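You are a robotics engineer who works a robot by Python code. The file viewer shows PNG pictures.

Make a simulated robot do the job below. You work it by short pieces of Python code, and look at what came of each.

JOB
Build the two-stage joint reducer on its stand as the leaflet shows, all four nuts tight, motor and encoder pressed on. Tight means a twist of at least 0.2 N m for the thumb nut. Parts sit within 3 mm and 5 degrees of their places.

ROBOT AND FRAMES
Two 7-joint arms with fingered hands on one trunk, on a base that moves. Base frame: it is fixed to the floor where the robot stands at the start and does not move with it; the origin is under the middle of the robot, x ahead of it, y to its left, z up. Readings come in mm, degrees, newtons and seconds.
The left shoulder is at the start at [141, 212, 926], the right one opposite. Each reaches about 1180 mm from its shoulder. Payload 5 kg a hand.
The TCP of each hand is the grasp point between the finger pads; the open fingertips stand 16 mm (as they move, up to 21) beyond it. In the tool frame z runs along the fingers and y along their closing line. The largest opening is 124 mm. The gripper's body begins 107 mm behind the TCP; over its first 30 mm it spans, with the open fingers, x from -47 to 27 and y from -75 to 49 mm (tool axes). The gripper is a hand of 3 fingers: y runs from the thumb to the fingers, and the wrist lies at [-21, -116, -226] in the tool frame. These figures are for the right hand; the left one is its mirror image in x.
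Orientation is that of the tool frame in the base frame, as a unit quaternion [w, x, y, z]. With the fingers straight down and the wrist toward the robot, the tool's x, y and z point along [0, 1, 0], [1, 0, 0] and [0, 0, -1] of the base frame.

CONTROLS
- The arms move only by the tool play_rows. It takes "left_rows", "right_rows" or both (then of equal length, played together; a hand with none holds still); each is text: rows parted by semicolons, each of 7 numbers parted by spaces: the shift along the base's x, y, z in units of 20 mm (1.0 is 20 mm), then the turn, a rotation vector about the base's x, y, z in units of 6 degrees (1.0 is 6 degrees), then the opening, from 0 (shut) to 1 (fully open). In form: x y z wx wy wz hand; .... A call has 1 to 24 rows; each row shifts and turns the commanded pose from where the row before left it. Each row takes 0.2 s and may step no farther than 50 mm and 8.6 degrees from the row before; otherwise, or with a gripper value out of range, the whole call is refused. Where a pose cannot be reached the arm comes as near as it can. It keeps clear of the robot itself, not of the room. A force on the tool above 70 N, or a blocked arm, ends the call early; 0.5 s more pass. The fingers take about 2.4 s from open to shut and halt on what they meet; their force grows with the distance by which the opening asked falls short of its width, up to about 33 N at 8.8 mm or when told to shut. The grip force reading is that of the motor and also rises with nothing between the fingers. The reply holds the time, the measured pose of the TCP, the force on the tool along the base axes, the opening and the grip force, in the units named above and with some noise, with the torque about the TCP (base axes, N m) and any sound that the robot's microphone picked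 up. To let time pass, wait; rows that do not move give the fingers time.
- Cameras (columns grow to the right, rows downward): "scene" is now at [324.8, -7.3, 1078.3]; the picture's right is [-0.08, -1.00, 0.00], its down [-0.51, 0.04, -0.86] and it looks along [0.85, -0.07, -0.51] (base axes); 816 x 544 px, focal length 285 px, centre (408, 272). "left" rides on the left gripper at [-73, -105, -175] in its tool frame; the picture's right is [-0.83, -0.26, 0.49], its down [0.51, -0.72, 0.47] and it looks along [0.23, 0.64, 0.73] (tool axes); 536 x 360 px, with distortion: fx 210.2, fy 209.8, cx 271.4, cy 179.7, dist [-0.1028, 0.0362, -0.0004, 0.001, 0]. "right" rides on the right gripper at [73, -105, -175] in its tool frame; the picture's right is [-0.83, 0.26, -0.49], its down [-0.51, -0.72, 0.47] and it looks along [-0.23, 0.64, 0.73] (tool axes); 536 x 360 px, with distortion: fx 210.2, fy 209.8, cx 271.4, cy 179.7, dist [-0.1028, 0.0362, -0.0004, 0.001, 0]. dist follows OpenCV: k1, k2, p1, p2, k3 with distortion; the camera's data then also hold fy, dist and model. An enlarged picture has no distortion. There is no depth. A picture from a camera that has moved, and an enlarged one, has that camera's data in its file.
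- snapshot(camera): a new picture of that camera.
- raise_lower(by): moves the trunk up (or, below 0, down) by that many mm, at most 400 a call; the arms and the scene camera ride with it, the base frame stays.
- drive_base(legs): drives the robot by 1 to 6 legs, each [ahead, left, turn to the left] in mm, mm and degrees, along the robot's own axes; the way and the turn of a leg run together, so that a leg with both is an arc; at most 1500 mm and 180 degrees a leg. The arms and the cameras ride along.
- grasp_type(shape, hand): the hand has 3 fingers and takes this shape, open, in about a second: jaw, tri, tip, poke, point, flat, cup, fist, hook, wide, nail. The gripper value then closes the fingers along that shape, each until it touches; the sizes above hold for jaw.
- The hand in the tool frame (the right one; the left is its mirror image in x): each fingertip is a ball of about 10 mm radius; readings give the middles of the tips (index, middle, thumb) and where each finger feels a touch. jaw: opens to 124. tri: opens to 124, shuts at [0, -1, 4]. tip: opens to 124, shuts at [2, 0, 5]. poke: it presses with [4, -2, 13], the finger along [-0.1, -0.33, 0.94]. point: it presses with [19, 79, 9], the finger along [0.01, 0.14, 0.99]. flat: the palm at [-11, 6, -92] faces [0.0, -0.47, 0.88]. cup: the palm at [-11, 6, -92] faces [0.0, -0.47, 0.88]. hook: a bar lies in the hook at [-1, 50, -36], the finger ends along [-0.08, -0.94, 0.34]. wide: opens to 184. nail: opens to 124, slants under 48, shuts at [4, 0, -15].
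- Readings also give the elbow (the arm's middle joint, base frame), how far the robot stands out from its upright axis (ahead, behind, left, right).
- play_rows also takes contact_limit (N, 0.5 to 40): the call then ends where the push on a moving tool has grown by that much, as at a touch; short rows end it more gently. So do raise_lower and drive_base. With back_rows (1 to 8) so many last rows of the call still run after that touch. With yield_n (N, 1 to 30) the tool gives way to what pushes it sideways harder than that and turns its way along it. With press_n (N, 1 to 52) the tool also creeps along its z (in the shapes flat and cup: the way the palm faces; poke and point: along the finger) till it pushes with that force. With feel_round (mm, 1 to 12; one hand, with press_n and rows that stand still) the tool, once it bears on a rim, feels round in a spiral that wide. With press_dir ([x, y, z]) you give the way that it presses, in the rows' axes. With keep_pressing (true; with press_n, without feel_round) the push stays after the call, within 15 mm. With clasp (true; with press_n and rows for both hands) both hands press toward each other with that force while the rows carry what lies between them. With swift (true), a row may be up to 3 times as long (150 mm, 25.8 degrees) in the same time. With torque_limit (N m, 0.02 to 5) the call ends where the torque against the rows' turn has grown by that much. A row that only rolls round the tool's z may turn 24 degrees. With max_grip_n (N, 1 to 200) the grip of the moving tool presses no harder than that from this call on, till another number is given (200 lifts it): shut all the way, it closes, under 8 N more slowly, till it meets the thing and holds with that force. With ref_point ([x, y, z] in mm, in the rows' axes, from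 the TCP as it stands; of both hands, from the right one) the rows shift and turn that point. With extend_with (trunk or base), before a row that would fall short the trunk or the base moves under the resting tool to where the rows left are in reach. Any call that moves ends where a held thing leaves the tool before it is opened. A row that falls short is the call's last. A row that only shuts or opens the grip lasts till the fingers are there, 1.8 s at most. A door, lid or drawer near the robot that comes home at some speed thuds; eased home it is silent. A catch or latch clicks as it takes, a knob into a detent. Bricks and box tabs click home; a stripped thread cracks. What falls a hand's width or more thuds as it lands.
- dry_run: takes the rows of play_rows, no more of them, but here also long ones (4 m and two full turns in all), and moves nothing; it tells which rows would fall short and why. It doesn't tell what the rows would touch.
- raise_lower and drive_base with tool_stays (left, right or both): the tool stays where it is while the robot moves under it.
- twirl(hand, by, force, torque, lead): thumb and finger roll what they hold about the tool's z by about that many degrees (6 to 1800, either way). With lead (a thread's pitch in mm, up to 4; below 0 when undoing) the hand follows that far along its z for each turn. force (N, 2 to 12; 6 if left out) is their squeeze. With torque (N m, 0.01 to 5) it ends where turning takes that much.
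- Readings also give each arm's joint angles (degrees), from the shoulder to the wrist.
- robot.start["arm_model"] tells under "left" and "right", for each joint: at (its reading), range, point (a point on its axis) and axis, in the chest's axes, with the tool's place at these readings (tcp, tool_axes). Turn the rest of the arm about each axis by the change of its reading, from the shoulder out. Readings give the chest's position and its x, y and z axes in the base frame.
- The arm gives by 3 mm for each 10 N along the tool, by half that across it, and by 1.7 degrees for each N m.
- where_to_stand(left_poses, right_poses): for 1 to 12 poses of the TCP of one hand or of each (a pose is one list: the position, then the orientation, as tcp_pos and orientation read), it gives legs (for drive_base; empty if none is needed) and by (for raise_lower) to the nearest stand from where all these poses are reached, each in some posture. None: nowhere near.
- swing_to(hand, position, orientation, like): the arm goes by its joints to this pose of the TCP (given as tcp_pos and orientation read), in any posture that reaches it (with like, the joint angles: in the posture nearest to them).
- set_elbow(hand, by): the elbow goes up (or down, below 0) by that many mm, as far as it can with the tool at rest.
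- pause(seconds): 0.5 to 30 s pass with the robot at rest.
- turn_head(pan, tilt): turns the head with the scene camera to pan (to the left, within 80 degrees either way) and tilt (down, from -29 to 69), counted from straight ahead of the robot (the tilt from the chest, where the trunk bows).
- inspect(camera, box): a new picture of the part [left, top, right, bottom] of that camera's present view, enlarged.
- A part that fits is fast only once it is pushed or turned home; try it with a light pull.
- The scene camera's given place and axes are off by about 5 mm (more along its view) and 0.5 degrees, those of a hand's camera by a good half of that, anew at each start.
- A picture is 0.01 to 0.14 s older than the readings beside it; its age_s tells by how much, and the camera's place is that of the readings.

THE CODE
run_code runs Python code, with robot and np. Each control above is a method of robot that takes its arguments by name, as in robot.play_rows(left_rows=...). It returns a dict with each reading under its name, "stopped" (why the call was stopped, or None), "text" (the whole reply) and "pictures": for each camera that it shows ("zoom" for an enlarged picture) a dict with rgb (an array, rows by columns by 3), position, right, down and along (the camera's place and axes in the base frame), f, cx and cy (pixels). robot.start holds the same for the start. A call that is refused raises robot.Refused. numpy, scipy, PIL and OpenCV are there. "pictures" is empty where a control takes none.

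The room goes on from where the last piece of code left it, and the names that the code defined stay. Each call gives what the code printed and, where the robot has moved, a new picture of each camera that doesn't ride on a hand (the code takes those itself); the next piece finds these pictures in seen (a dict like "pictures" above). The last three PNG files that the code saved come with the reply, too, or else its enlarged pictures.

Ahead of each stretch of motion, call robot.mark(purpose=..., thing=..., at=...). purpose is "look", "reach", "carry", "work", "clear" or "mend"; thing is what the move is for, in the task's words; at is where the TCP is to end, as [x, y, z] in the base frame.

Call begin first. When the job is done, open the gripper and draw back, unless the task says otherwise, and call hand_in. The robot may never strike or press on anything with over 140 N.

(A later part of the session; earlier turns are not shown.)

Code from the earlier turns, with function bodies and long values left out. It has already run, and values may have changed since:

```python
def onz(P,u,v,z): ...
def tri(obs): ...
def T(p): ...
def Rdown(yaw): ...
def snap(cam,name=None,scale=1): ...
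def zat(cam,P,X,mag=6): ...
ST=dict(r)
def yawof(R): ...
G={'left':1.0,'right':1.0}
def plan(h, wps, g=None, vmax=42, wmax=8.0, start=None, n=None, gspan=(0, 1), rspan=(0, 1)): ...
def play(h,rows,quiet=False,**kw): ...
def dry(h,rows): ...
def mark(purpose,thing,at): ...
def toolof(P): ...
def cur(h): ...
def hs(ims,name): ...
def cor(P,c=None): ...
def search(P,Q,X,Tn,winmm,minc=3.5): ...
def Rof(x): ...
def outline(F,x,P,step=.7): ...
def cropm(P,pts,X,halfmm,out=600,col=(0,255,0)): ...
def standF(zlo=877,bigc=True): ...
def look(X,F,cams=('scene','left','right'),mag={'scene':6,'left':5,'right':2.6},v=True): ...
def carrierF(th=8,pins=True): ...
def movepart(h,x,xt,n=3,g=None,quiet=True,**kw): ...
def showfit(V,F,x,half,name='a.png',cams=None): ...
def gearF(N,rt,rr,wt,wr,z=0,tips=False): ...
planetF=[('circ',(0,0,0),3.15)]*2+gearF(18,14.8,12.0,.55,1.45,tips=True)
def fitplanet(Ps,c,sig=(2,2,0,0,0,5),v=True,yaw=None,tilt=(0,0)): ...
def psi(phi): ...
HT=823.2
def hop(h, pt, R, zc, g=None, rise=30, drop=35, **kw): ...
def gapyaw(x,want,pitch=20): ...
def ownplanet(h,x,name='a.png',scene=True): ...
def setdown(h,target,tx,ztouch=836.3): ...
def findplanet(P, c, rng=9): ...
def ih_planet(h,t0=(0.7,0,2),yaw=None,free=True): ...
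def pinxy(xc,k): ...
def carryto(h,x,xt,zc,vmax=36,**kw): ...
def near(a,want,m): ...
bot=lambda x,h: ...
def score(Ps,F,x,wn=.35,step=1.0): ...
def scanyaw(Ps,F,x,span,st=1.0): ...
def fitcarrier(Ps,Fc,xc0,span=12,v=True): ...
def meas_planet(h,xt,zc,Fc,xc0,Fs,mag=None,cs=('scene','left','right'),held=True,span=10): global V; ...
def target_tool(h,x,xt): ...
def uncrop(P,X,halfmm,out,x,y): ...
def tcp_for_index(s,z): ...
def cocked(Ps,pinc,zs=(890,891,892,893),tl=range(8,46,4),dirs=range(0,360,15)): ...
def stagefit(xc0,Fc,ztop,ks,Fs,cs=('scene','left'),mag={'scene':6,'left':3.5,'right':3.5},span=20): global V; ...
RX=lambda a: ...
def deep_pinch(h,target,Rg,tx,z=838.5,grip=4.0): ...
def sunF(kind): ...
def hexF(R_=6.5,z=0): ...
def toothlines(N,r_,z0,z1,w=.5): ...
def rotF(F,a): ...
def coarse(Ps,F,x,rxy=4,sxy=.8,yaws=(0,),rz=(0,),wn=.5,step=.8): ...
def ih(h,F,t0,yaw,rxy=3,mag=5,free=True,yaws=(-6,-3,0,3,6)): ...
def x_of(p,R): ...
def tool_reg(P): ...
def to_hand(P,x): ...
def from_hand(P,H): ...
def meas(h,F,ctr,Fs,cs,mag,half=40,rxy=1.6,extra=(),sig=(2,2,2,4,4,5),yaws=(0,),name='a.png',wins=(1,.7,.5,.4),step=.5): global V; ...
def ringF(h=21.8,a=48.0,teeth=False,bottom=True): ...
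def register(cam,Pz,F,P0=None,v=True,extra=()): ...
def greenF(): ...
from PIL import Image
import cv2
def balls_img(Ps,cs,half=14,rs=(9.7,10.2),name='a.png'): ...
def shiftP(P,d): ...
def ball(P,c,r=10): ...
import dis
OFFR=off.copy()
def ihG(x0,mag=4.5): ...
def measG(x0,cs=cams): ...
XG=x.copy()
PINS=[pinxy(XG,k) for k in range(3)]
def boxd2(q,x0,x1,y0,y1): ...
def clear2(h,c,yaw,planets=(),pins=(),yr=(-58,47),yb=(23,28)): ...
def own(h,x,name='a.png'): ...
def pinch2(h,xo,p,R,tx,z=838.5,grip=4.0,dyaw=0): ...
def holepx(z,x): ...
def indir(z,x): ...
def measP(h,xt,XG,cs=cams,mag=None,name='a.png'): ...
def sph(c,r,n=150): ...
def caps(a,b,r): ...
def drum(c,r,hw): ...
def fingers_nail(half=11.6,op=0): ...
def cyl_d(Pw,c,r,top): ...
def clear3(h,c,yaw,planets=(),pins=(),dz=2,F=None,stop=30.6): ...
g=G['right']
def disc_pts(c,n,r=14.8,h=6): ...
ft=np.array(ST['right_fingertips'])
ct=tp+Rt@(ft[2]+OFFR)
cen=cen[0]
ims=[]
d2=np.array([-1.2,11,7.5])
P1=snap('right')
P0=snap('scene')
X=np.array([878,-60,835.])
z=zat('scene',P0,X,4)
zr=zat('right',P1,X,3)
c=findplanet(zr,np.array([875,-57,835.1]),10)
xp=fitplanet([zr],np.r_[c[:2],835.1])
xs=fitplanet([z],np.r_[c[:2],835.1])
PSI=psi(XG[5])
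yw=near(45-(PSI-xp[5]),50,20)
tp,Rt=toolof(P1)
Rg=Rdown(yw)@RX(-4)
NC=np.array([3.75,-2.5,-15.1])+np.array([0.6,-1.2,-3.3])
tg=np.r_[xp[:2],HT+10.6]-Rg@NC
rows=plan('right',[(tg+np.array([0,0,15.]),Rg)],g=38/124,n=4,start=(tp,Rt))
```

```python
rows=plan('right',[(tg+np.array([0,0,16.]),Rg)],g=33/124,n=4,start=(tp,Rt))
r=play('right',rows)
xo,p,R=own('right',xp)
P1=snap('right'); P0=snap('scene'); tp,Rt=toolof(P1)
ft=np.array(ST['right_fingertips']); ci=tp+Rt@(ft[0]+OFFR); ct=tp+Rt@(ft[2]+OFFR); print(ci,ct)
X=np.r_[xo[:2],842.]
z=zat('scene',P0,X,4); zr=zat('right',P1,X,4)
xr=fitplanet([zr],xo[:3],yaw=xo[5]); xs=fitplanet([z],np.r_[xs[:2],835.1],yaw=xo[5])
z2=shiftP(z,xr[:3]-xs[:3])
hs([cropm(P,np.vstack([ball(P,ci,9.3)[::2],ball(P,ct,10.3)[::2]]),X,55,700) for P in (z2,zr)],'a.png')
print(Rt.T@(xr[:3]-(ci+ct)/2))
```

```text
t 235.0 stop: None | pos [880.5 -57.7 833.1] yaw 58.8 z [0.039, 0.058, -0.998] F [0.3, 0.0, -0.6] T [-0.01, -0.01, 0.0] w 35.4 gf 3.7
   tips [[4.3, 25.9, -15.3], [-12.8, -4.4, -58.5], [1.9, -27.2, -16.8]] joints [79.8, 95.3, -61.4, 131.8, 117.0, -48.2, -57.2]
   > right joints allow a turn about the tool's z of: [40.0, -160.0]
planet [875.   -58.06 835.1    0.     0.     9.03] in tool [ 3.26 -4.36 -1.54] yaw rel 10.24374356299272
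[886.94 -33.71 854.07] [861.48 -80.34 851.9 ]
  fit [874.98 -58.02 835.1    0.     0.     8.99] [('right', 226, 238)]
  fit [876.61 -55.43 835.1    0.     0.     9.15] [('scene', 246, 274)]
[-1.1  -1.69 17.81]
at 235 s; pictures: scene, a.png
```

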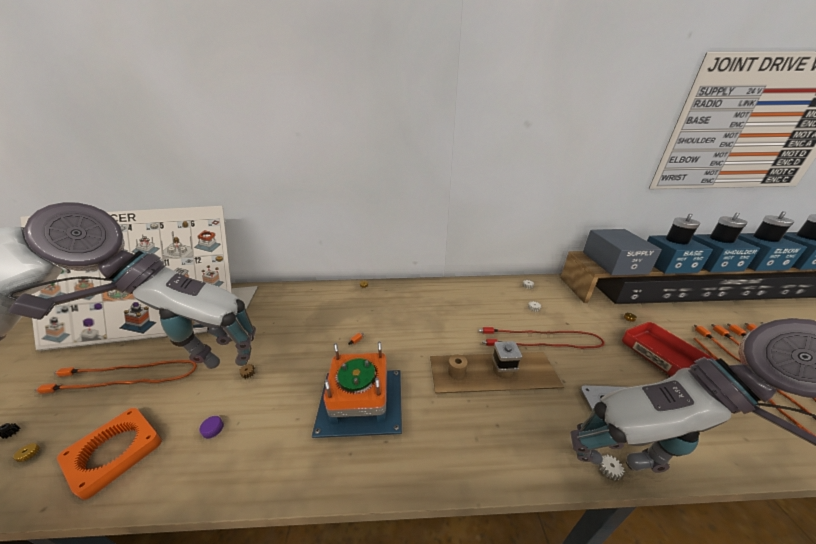

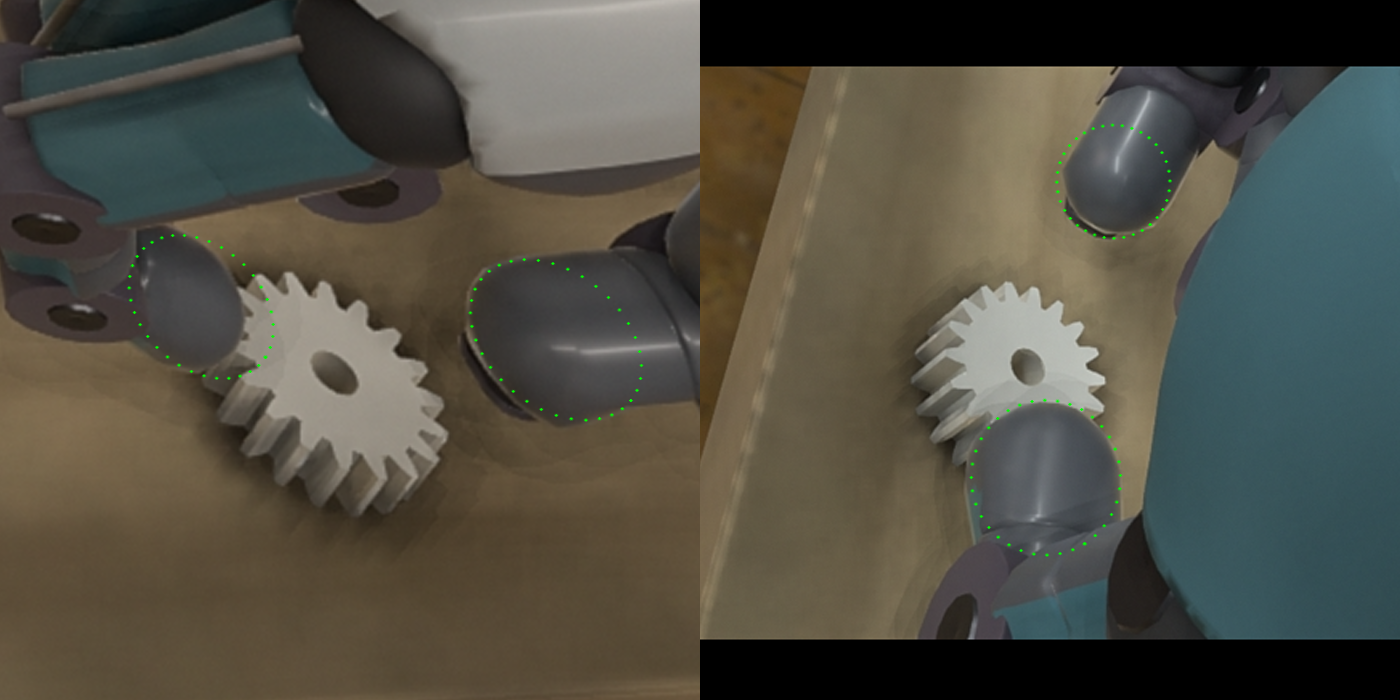

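```python
g=G['right']
w=np.degrees(cv2.Rodrigues(Rt@RX(1.3)@Rt.T)[0].ravel())/6
# turning about the TCP shifts the tips (18 mm above it) a little
sh=(Rt@RX(1.3)-Rt)@NC
d=np.array([0.8,-1.0,0])-sh*np.array([1,1,0])
rows=[[*(d/40+[0,0,-0.3]),*(w/2),g]]*2
r=play('right',rows,quiet=True)
r=play('right',[[0,0,-0.15,0,0,0,g]]*4,contact_limit=3)
r=play('right',[[0]*7]*3,press_n=3,max_grip_n=5)
def ihp(h,t0,yaw,name=None):
    x,z=ih_planet(h,t0=t0,yaw=yaw); return x,z
xa,za=ihp('right',(4.3,-3.5,-19.5),xo[5])
Image.fromarray(cropm(za,outline(planetF,xa,za,1),xa[:3],30,700)).save('a.png')
```

```text
t 237.1 stop: stopped in row 4 (right hand): the force on the tool changed by as much as was asked; the commanded pose now lies on the row's line, as far along as the tool got | pos [881.7 -59.6 815.9] yaw 59.3 z [0.03, 0.04, -0.999] F [0.1, 0.0, 1.8] T [-0.07, 0.04, 0.0] w 33.2 gf 0.1
   tips [[5.0, 25.9, -15.3], [-13.5, -4.1, -56.5], [3.1, -26.9, -16.6]] joints [78.5, 94.1, -61.8, 131.3, 114.3, -47.9, -56.9]
   > right_touch: [-, -, [3.4, -28.1, -6.6]]
   > right joints allow a turn about the tool's z of: [40.0, -160.0]
   > stopped in row 4 (right hand): the force on the tool changed by as much as was asked; the commanded pose now lies on the row's line, as far along as the tool got
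t 239.0 stop: None | pos [881.6 -59.7 815.4] yaw 59.3 z [0.028, 0.042, -0.999] F [0.6, 0.6, 4.6] T [-0.05, 0.06, 0.0] w 21.9 gf 5.0
   tips [[5.2, 19.7, -13.7], [-12.4, -3.7, -67.1], [3.3, -22.4, -17.4]] joints [78.4, 94.1, -61.9, 131.2, 114.4, -47.8, -57.0]
   > left_mean force: [-0.05, -0.03, 0.15]
   > right_mean force: [-0.31, -0.07, 3.82]
   > right_touch: [[6.3, 11.4, -15.0], -, [4.5, -17.9, -12.1]]
   > right joints allow a turn about the tool's z of: [40.0, -160.0]
  fit [874.87 -55.93 834.61   0.01  -0.19   9.85] [('right', 239, 248)]
in tool [  5.62  -2.36 -20.43] yaw rel 10.6
at 239 s; pictures: scene, a.png
```

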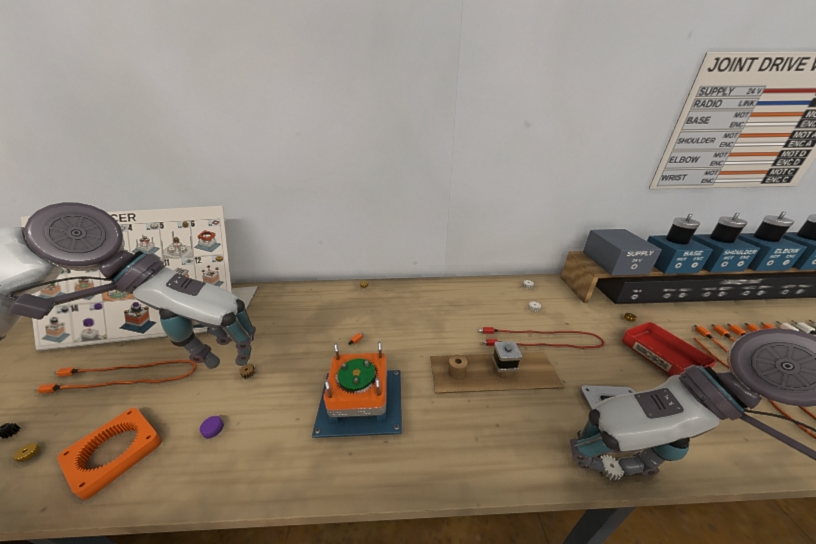

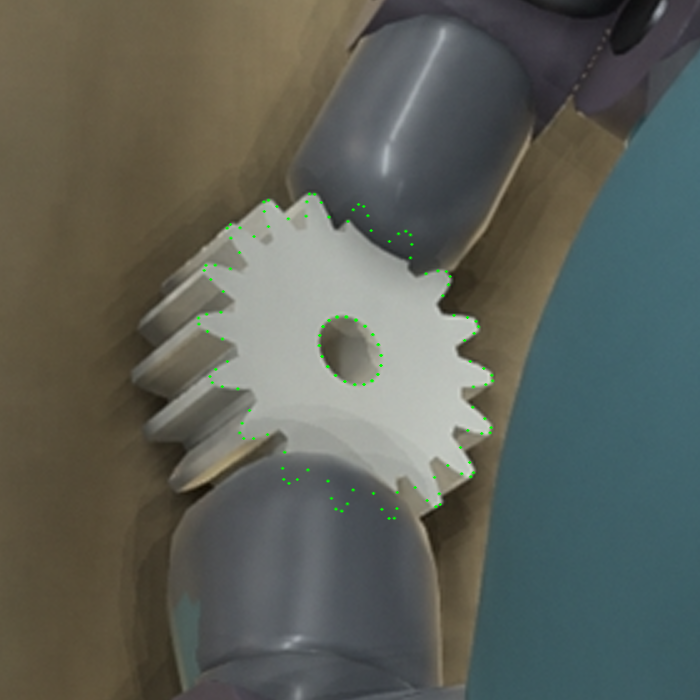

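```python
mark('carry','planet gear',[PINS[0][0],PINS[0][1],897])
r=play('right',[[0,0,0.2,0,0,0,0],[0,0,0.4,0,0,0,0],[0,0,0.4,0,0,0,0]])
xb,zb=ihp('right',(5.6,-2.4,-20.4),xo[5])
Image.fromarray(cropm(zb,outline(planetF,xb,zb,1),xb[:3],30,700)).save('a.png')
xt=np.array([PINS[0][0],PINS[0][1],931.0,0,0,near(PSI,55,20)])
xx=xb.copy()
pt,Rt_=target_tool('right',xx,xt); print(pt,yawof(Rt_),Rt_[:,2])
p,R=cur('right')
wps=[(p+np.array([25,-8,25.]),None),(np.array([1000,-10,915.]),None),(np.array([1100,130,941.]),None),(np.r_[pt[:2]-np.array([12,28]),941],None),(np.r_[pt[:2],933],None),(pt,Rt_)]
rows=plan('right',wps,vmax=36,rspan=(0.3,0.85),start=(p,R))
print(len(rows),dry('right',rows)); print(np.round(np.cumsum(np.array(rows)[:,:3]*20,0)+p))
```

```text
t 240.2 stop: None | pos [881.1 -57.9 831.5] yaw 59.3 z [0.027, 0.044, -0.999] F [-0.4, 0.3, 1.1] T [-0.03, 0.0, 0.0] w 21.1 gf 3.3
   tips [[4.5, 19.7, -13.1], [-12.8, -3.9, -65.4], [3.0, -22.9, -15.5]] joints [79.3, 94.6, -60.3, 131.7, 115.6, -49.6, -55.8]
   > right_touch: [[6.0, 12.3, -15.2], -, [4.6, -14.2, -15.7]]
   > right joints allow a turn about the tool's z of: [40.0, -160.0]
  fit [874.92 -56.1  851.49   0.69  -0.13  10.61] [('right', 237, 241)]
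in tool [  5.64  -2.82 -19.98] yaw rel 11.3
[1163.6   274.35  911.15] 103.79506416576545 [-0.01  0.04 -1.  ]
21 True
[[ 884.  -57.  834.]
 [ 890.  -60.  841.]
 [ 901.  -63.  852.]
 [ 917.  -63.  864.]
 [ 938.  -55.  881.]
 [ 964.  -39.  897.]
 [ 989.  -19.  910.]
 [1011.   -0.  919.]
 [1031.   23.  926.]
 [1051.   49.  932.]
 [1069.   77.  937.]
 [1087.  106.  940.]
 [1103.  135.  941.]
 [1117.  164.  941.]
 [1130.  194.  941.]
 [1142.  224.  941.]
 [1153.  250.  941.]
 [1163.  272.  935.]
 [1164.  274.  926.]
 [1164.  274.  915.]
 [1164.  274.  911.]]
at 240 s; pictures: scene, a.png
```

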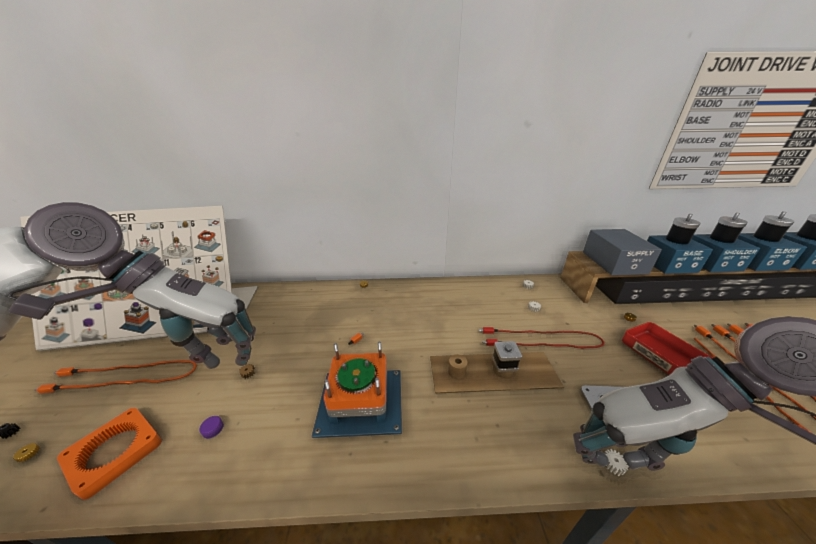

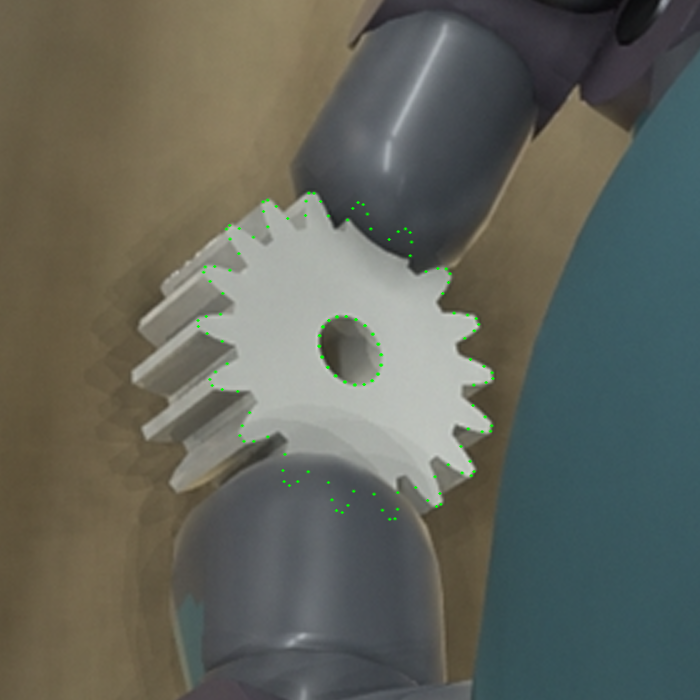

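```python
def part_yaw_for(x,hyaw,h,ph,pitch=20):
    return near(ph,x[5]+(hyaw-yawof(cur(h)[1])),pitch)
xt[5]=part_yaw_for(xx,45,'right',PSI)
pt,Rt_=target_tool('right',xx,xt); print(pt,yawof(Rt_),Rt_[:,2])
p,R=cur('right')
wps=[(p+np.array([25,-8,25.]),None),(np.array([1000,-10,915.]),None),(np.array([1100,130,941.]),None),(np.r_[pt[:2]-np.array([12,28]),941],None),(np.r_[pt[:2],933],None),(pt,Rt_)]
rows=plan('right',wps,vmax=36,rspan=(0.3,0.85),start=(p,R))
assert abs(yawof(Rt_)-45)<5 and dry('right',rows)
r=play('right',rows)
x,xg_=measP('right',xt,XG)
print(pinxy(xg_,0))
```

```text
[1165.44  267.9   911.15] 43.79506416576545 [ 0.03  0.02 -1.  ]
t 241.9 stop: stopped in row 7 (right hand): the held thing left the tool; the commanded pose is now the measured one | pos [933.9 -56.2 883.8] yaw 59.4 z [0.029, 0.044, -0.999] F [-0.8, 0.0, 1.3] T [-0.01, -0.05, -0.01] w 9.6 gf 0.1
   tips [[6.2, 12.7, -13.6], [-13.5, -3.5, -57.0], [2.7, -16.7, -15.6]] joints [82.6, 86.7, -52.7, 127.7, 114.2, -58.7, -47.2]
   > right joints allow a turn about the tool's z of: [60.0, -160.0]
   > stopped in row 7 (right hand): the held thing left the tool; the commanded pose is now the measured one
  reg scene [-1.42 -0.16  0.87  0.01 -0.02 -0.06] screws [0.06, 0.07, 0.06] edges [(259, 268)]
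  reg left [-1.74  0.36  4.5  -0.12 -0.11 -0.19] screws [0.11, 0.07] edges [(126, 257)]
  reg right [-1.68  0.31  3.09 -0.01 -0.03 -0.05] screws [0.11, 0.07] edges [(129, 272)]
  fit [1156.62  273.03  930.82   -0.35   -2.58    1.6 ] [('scene', 37, 65), ('left', 48, 113), ('right', 27, 104)]
carrier [1143.23  253.57  904.13   -0.05    0.18   45.56] planet [1156.62  273.03  930.82   -0.35   -2.58    1.6 ] bottom [1157.16  272.96  918.83]
[1158.94  269.6 ]
at 242 s; pictures: scene, a.png
```

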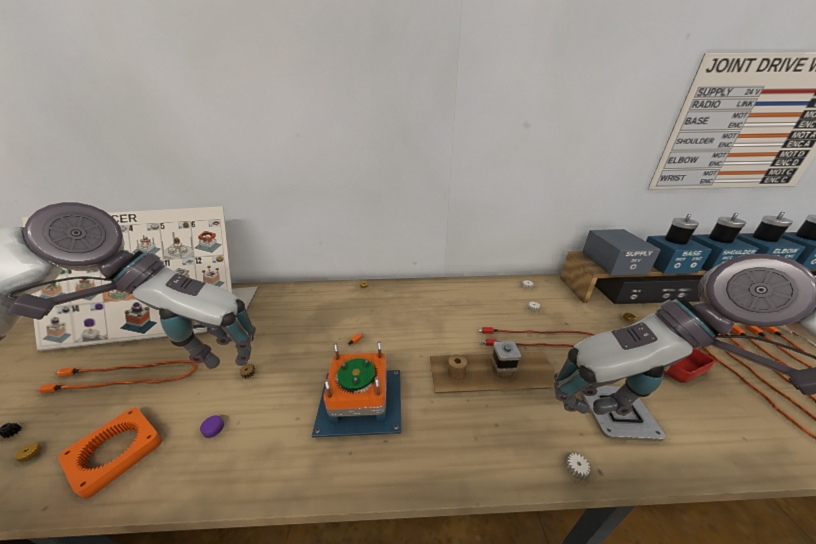

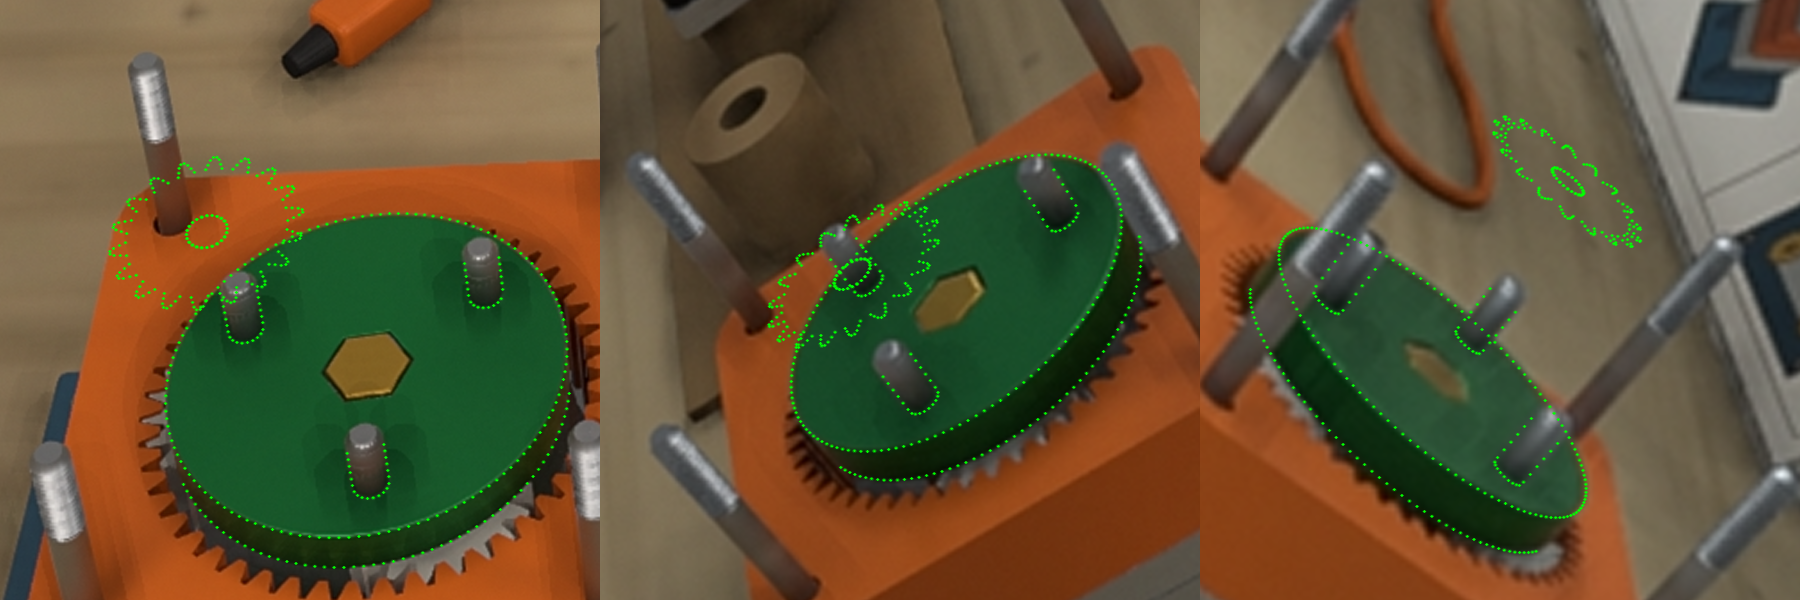

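```python
r=robot.snapshot(camera='right'); print([k for k in r.keys()]); print(r['text'][:300])
P0=snap('scene'); c=onz(cor(P0),578,463,835.1); print(c)
z=zat('scene',P0,c,5); cc=findplanet(z,c,10); xs=fitplanet([z],np.r_[cc[:2],835.1]); print(xs,T(xs[:3]))
P1=snap('right'); zr=zat('right',P1,xs[:3],4); cc=findplanet(zr,xs[:3],6); xp=fitplanet([zr],np.r_[cc[:2],835.1])
hs([cropm(z,outline(planetF,xs,z,1),xs[:3],50,600),cropm(zr,outline(planetF,xp,zr,1),xp[:3],50,600)],'a.png')
tp,Rt=toolof(P1); ft=np.array(ST['right_fingertips'])
zr=zat('right',P1,tp+Rt@np.array([4,0,-18]),6); Image.fromarray(zr['rgb']).resize((1072,720)).save('b.png')
```

```text
['stopped', 'text', 'taken', 'pictures']
taken
[900.04 -11.73 835.1 ]
  fit [898.78 -12.42 835.1    0.     0.     6.99] [('scene', 286, 294)]
[898.78 -12.42 835.1    0.     0.     6.99] [847.01 300.89 835.1 ]
  fit [897.02 -14.76 835.1    0.     0.     6.87] [('right', 284, 291)]
at 242 s; pictures: a.png, b.png
```

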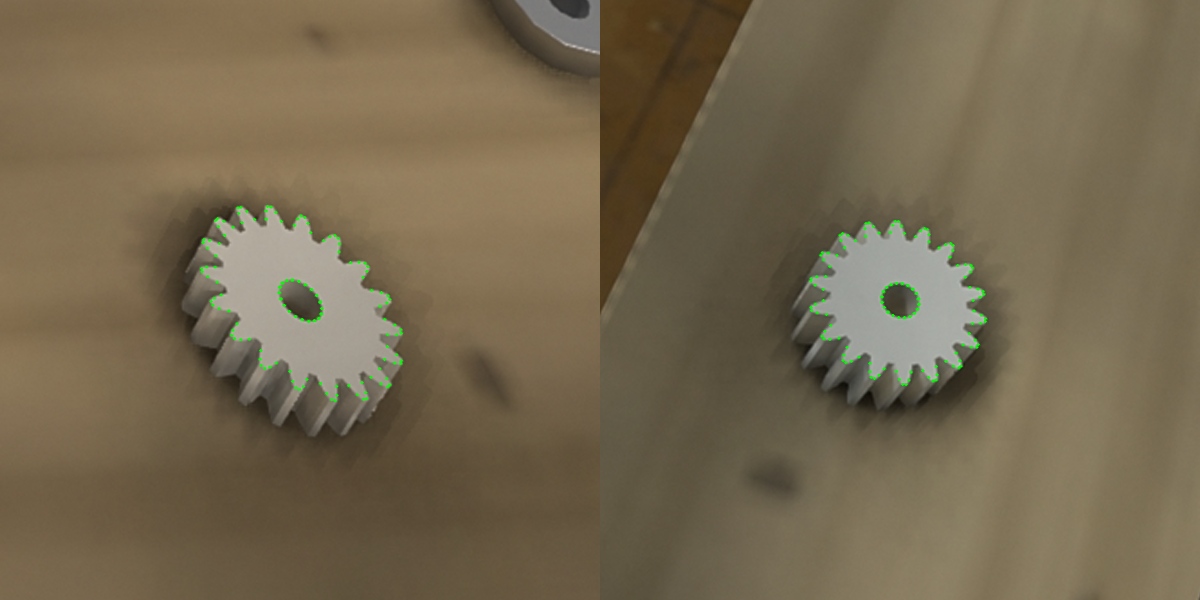

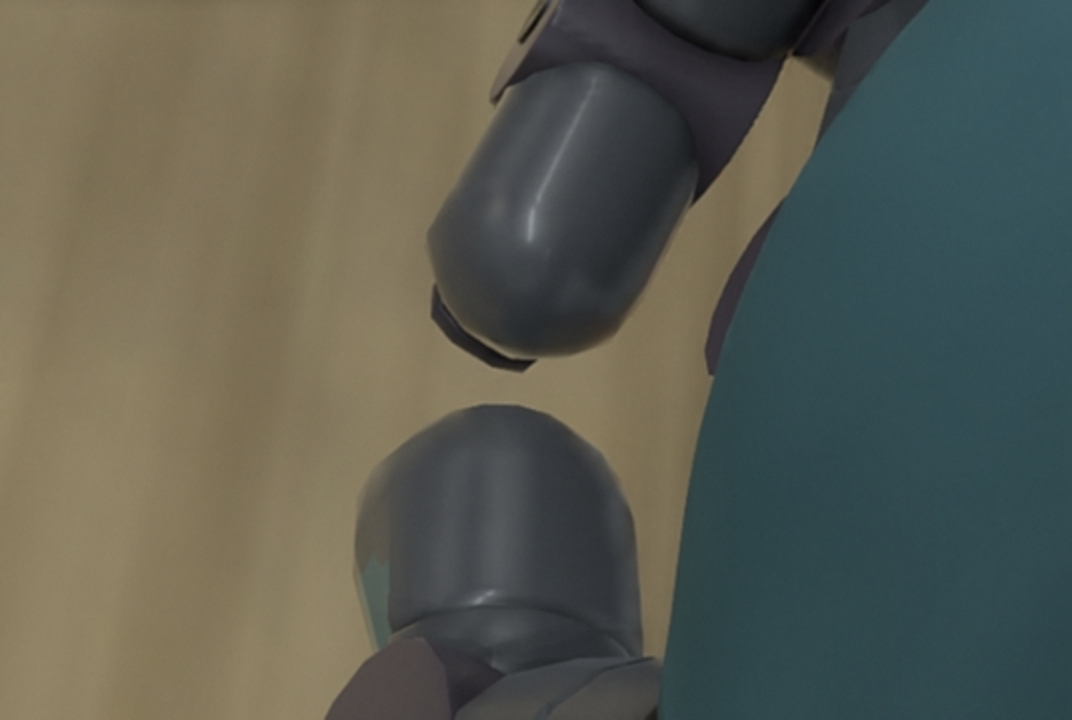

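```python
NP=np.array([3.0,-2.6,-20.3])   # planet top in the camera-derived tool frame, nail pinch
yw=near(45-(PSI-xp[5]),55,20); print(yw)
Rg=Rdown(yw)@RX(-2.2)
tg=xp[:3]-Rg@NP
mark('mend','planet gear',list(tg))
rows=plan('right',[(tg+np.array([8,-8,40.]),None),(tg+np.array([0,0,15.]),Rg)],g=33/124,n=7,start=(tp,Rt),gspan=(0,0.6))
print(dry('right',np.vstack([rows,[[0,0,-0.8,0,0,0,0.27]]])))
r=play('right',rows)
xo,p,R=own('right',xp)
```

```text
56.81854408183858
True
t 244.0 stop: None | pos [901.6 -18.4 828.6] yaw 56.6 z [0.02, 0.032, -0.999] F [-0.1, -0.6, 0.9] T [-0.03, -0.02, 0.01] w 33.0 gf 0.0
   tips [[3.4, 25.4, -15.1], [-13.5, -3.5, -57.0], [2.9, -26.8, -16.4]] joints [76.7, 89.6, -56.6, 134.9, 105.6, -48.6, -42.1]
   > right joints allow a turn about the tool's z of: [30.0, -180.0]
planet [895.54 -14.51 835.1    0.     0.     6.98] in tool [ 5.7  -2.97 -6.87] yaw rel 10.13535230820171
at 244 s; pictures: scene, a.png
```

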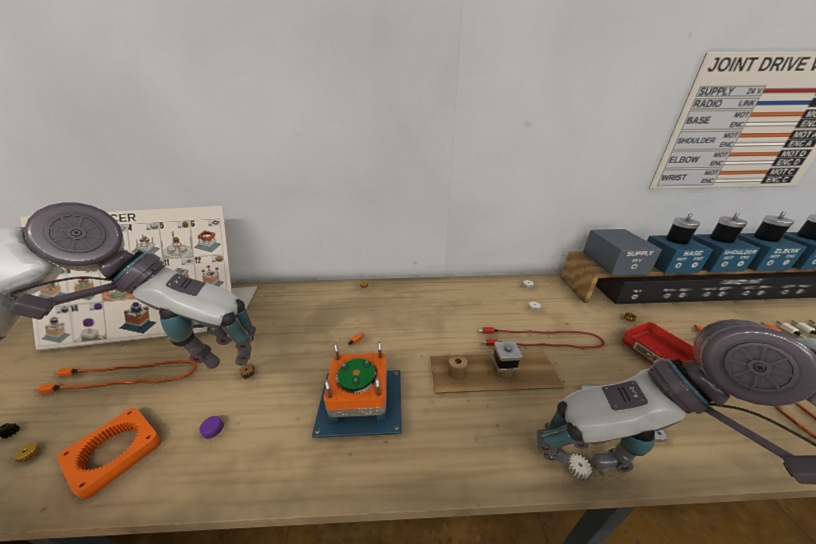

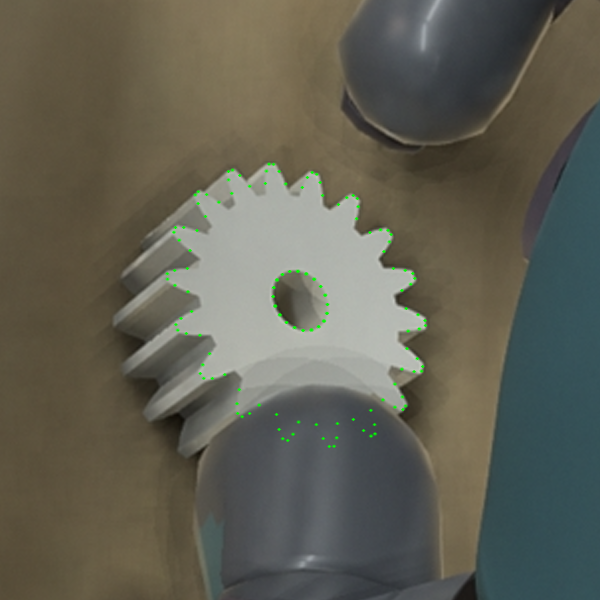

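```python
g=G['right']
d=xo[:3]-R@NP-p; print(d); d[2]+=2.0
r=play('right',[[*(d*f/20),0,0,0,g] for f in (0.35,0.4,0.25)])
xa,za=ihp('right',(3.0,-2.6,-18.3),xo[5])
xo,p,R=own('right',xo)
```

```text
[ -2.23   1.61 -13.43]
t 245.0 stop: None | pos [899.6 -15.7 817. ] yaw 56.6 z [0.02, 0.032, -0.999] F [0.5, 0.1, 0.1] T [-0.03, 0.0, 0.02] w 32.7 gf 0.0
   tips [[3.4, 25.4, -15.1], [-13.5, -3.5, -57.0], [2.9, -26.8, -16.4]] joints [75.7, 89.5, -57.3, 135.0, 104.5, -47.4, -42.3]
   > right joints allow a turn about the tool's z of: [30.0, -180.0]
  fit [895.58 -15.32 834.47  -0.01  -0.18   6.84] [('right', 267, 273)]
in tool [  3.08  -3.74 -18.12] yaw rel 10.1
planet [895.11 -15.56 835.1    0.     0.     6.92] in tool [  3.35  -4.17 -18.77] yaw rel 10.140522937132744
at 245 s; pictures: scene, a.png
```

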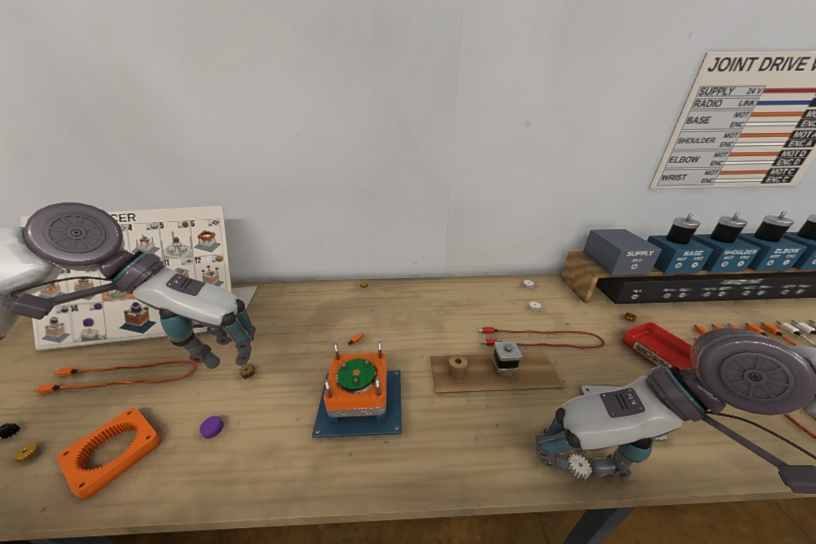

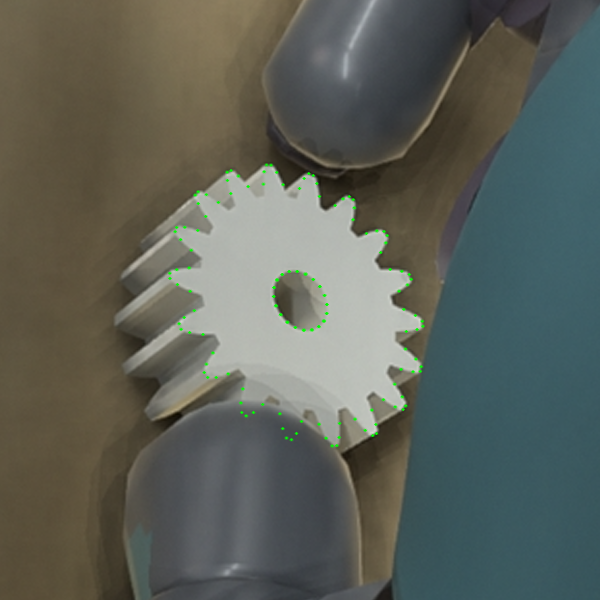

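```python
def touchoff(h):
    t=ST.get(h+'_touch'); f=np.array(ST[h+'_fingertips'])
    if t is None: print('no touch'); return
    print('touch-tip idx',None if t[0] is None else np.round(np.array(t[0])-f[0],1),'thumb',None if t[2] is None else np.round(np.array(t[2])-f[2],1),'gf',ST[h+'_finger_force'],'w',ST[h+'_grip_width'],'tips',f[0],f[2])
dy=R@np.array([0,-1.0,0])
r=play('right',[[dy[0]/20,dy[1]/20,-1.2/20,0,0,0,g]],quiet=True)
r=play('right',[[0]*7]*3,press_n=3,max_grip_n=6,quiet=True); touchoff('right')
r=play('right',[[0,0,0.15,0,0,0,0],[0,0,0.25,0,0,0,0]],quiet=True); touchoff('right')
xa,za=ihp('right',(3.0,-2.6,-20.3),xo[5])
Image.fromarray(cropm(za,outline(planetF,xa,za,1),xa[:3],30,700)).save('a.png')
```

```text
touch-tip idx [ 0.4 -6.8 -0.6] thumb [0.  9.  0.2] gf 6.2 w 21.6 tips [  5.1  19.1 -14.8] [  2.6 -23.1 -17.1]
touch-tip idx [ 0.6 -6.6 -1. ] thumb [0.7 9.2 0.7] gf 6.0 w 21.3 tips [  5.   18.2 -13.9] [  2.6 -23.1 -17.1]
  fit [893.86 -14.59 841.45  -0.38   0.83   9.33] [('right', 229, 238)]
in tool [  3.73  -2.57 -19.97] yaw rel 12.6
at 248 s; pictures: scene, a.png
```

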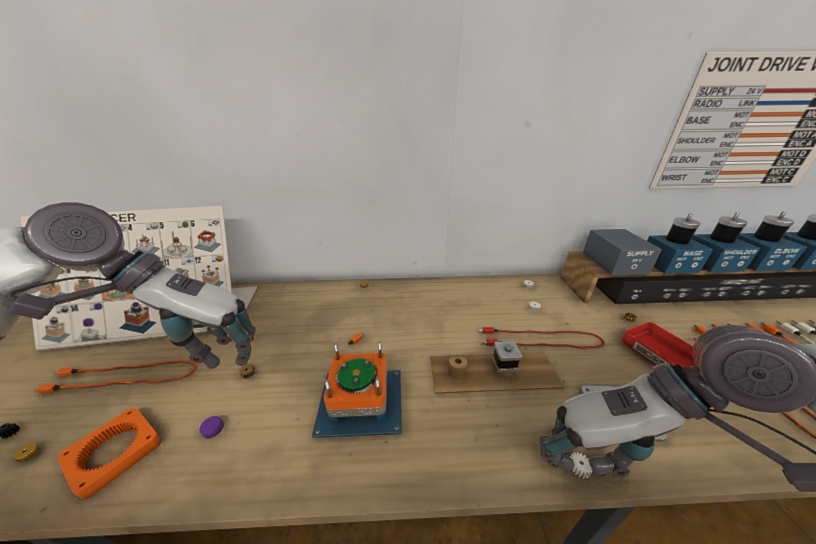

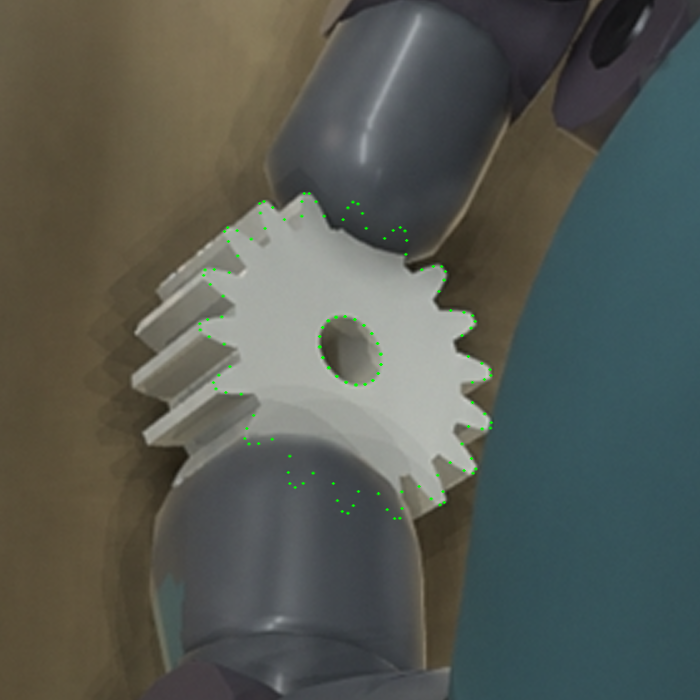

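```python
mark('carry','planet gear',[PINS[0][0],PINS[0][1],897])
p,R=cur('right')
rows=plan('right',[(p+np.array([40,10,6.]),None),(p+np.array([95,60,16.]),R)],vmax=26,start=(p,R)); print(len(rows),dry('right',rows))
r=play('right',rows); touchoff('right')
xb,zb=ihp('right',(3.7,-2.6,-20.0),xa[5])
Image.fromarray(cropm(zb,outline(planetF,xb,zb,1),xb[:3],30,700)).save('a.png')
```

```text
6 True
t 249.9 stop: None | pos [994.6  44.4 837.4] yaw 56.6 z [0.018, 0.032, -0.999] F [-0.2, -0.1, 0.2] T [0.04, 0.02, 0.01] w 20.9 gf 5.9
   tips [[5.1, 19.3, -14.5], [-13.5, -2.4, -71.4], [2.6, -23.1, -17.1]] joints [81.5, 70.8, -54.3, 130.8, 93.0, -58.6, -25.1]
   > right_touch: [[5.3, 12.5, -14.7], -, [3.6, -14.3, -16.2]]
   > right joints allow a turn about the tool's z of: [50.0, -180.0]
touch-tip idx [ 0.2 -6.8 -0.2] thumb [1.  8.8 0.9] gf 5.9 w 20.9 tips [  5.1  19.3 -14.5] [  2.6 -23.1 -17.1]
  fit [990.8   45.92 857.12  -0.48   0.98   9.39] [('right', 229, 235)]
in tool [  3.64  -2.44 -19.73] yaw rel 12.6
at 250 s; pictures: scene, a.png
```

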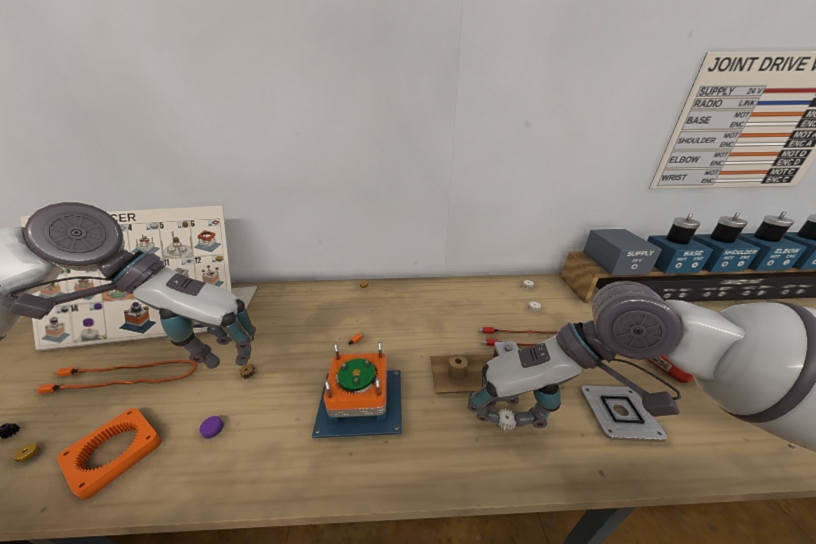

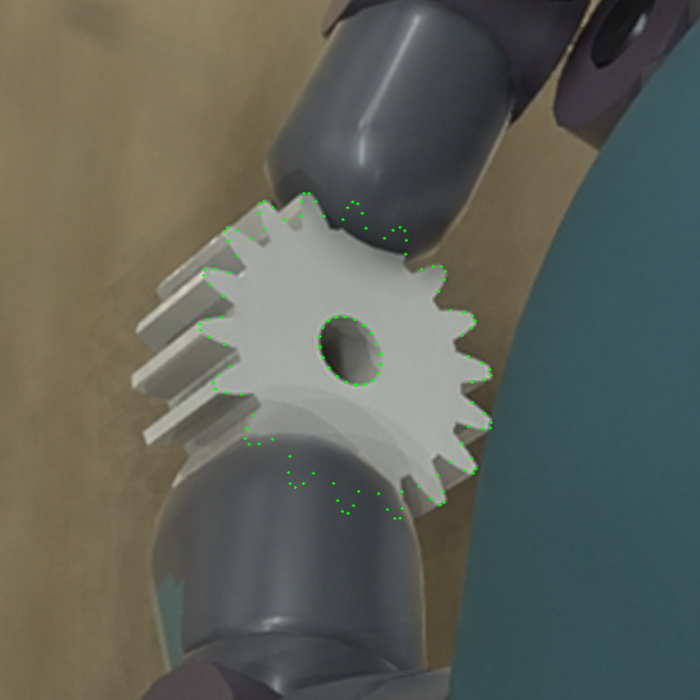

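```python
xx=xb.copy(); xx[3:5]*=0.7
xt=np.array([PINS[0][0],PINS[0][1],931.0,0,0,part_yaw_for(xx,45,'right',PSI)])
pt,Rt_=target_tool('right',xx,xt); print(pt,yawof(Rt_),Rt_[:,2])
p,R=cur('right')
wps=[(p+np.array([18,22,40.]),None),(np.array([1060,130,936.]),None),(np.r_[pt[:2]-np.array([20,28]),940],None),(np.r_[pt[:2],932],None),(pt,Rt_)]
rows=plan('right',wps,vmax=30,rspan=(0.2,0.85),start=(p,R))
print(len(rows))
assert abs(yawof(Rt_)-45)<5 and dry('right',rows)
r=play('right',rows); touchoff('right')
if r['stopped'] is None:
    x,xg_=measP('right',xt,XG)
    print(pinxy(xg_,0))
```

```text
[1163.94  269.07  911.42] 42.42106024201637 [ 0.04  0.03 -1.  ]
17
t 251.2 stop: stopped in row 5 (right hand): the held thing left the tool; the commanded pose is now the measured one | pos [1003.8   56.4  861.8] yaw 56.8 z [0.022, 0.033, -0.999] F [-0.4, -0.3, 0.0] T [-0.01, -0.02, -0.01] w 7.4 gf 0.1
   tips [[5.6, 12.0, -14.5], [-12.5, -4.1, -57.5], [3.5, -15.9, -16.8]] joints [84.9, 68.7, -54.1, 131.1, 93.4, -61.1, -21.9]
   > right joints allow a turn about the tool's z of: [50.0, -180.0]
   > stopped in row 5 (right hand): the held thing left the tool; the commanded pose is now the measured one
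no touch
at 251 s; pictures: scene
```

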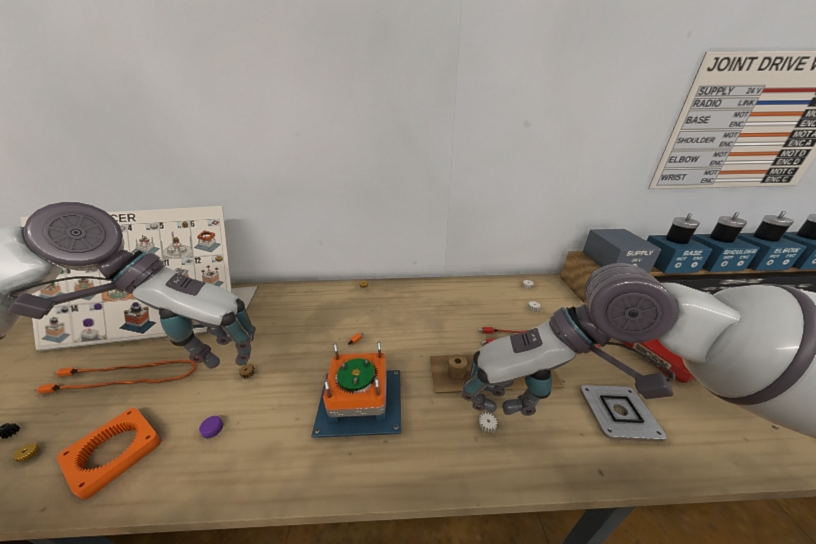

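```python
np.set_printoptions(precision=3,suppress=True,linewidth=150)
print(np.array(rows)); print(G)
print(r['text'])
print([ (i.argval) for i in dis.get_instructions(play) if i.opname.startswith('LOAD')])
P0=snap('scene'); c=onz(cor(P0),488,420,835.1); print(c)
z=zat('scene',P0,c,4); Image.fromarray(z['rgb']).save('a.png')
np.set_printoptions(precision=2)
```

```text
[[ 0.052  0.061  0.139  0.     0.     0.     0.   ]
 [ 0.16   0.191  0.412  0.     0.     0.     0.   ]
 [ 0.282  0.343  0.659  0.     0.     0.     0.   ]
 [ 0.431  0.537  0.835  0.     0.     0.     0.   ]
 [ 0.578  0.747  1.023  0.002 -0.005 -0.094  0.   ]
 [ 0.636  0.845  1.001  0.005 -0.015 -0.288  0.   ]
 [ 0.678  0.907  0.698  0.005 -0.015 -0.288  0.   ]
 [ 0.713  0.945  0.19   0.005 -0.015 -0.288  0.   ]
 [ 0.776  1.017  0.063  0.005 -0.015 -0.288  0.   ]
 [ 0.821  1.075  0.048  0.005 -0.015 -0.288  0.   ]
 [ 0.839  1.104  0.033  0.005 -0.015 -0.288  0.   ]
 [ 0.829  1.104  0.019  0.005 -0.015 -0.288  0.   ]
 [ 0.806  1.097 -0.008  0.005 -0.014 -0.278  0.   ]
 [ 0.734  1.03  -0.246  0.     0.     0.     0.   ]
 [ 0.085  0.12  -0.423  0.     0.     0.     0.   ]
 [ 0.     0.    -0.545  0.     0.     0.     0.   ]
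 [ 0.     0.    -0.202  0.     0.     0.     0.   ]]
{'left': 0.20161290322580644, 'right': 0.0}
time_s: 251.2
left_tcp_pos: [1245.5, 448.7, 923.3]
left_orientation: [0.0, 0.992, -0.129, 0.0]
left_ft_force: [-0.1, 1.0, 0.6]
left_ft_torque: [0.01, -0.01, -0.01]
left_grip_width: 27.3
left_finger_force: 0.2
left_shape: tip
left_fingertips: [[-1.9, 22.6, 5.3], [12.9, -4.1, -56.8], [-0.4, -22.6, 3.1]]
left_joint angles: [102.4, 69.6, -63.3, 111.3, 112.2, -72.9, -47.2]
left_elbow: [1045.2, 912.1, 1081.6]
right_tcp_pos: [1003.8, 56.4, 861.8]
right_orientation: [0.006, 0.286, 0.958, 0.019]
right_ft_force: [-0.4, -0.3, 0.0]
right_ft_torque: [-0.01, -0.02, -0.01]
right_grip_width: 7.4
right_finger_force: 0.1
right_shape: nail
right_fingertips: [[5.6, 12.0, -14.5], [-12.5, -4.1, -57.5], [3.5, -15.9, -16.8]]
right_joint angles: [84.9, 68.7, -54.1, 131.1, 93.4, -61.1, -21.9]
right_elbow: [586.9, -295.6, 1026.3]
right joints allow a turn about the tool's z of: [50.0, -180.0]
trunk travel left (down, up): [-329.0, 235.0]
robot x, y, heading: [562.9, 395.2, -19.8]
stands out: [697.0, 289.0, 736.0, 737.0]
chest position: [628.6, 373.3, 1148.8]
chest axes: [[0.7837, -0.2829, -0.5529], [0.3402, 0.9404, 0.0011], [0.5196, -0.189, 0.8332]]
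head pan, tilt: [-4.5, 31.0]
stopped in row 5 (right hand): the held thing left the tool; the commanded pose is now the measured one
['np', 'atleast_2d', 'rows', 'int', 'np', 'ceil', 'len', 'rows', 24, 'np', 'array_split', ('rows', 'k'), 'upd', 'robot', 'play_rows', (), 'h', '_rows', 'rowtext', 'ch', 'kw', 'float', 'ch', -1, 6, 'G', 'h', 'r', 'stopped', 'quiet', 'r', 'stopped', 'show', 'r', 'h', 'r']
[1009.636   67.334  835.1  ]
at 251 s; pictures: a.png
```

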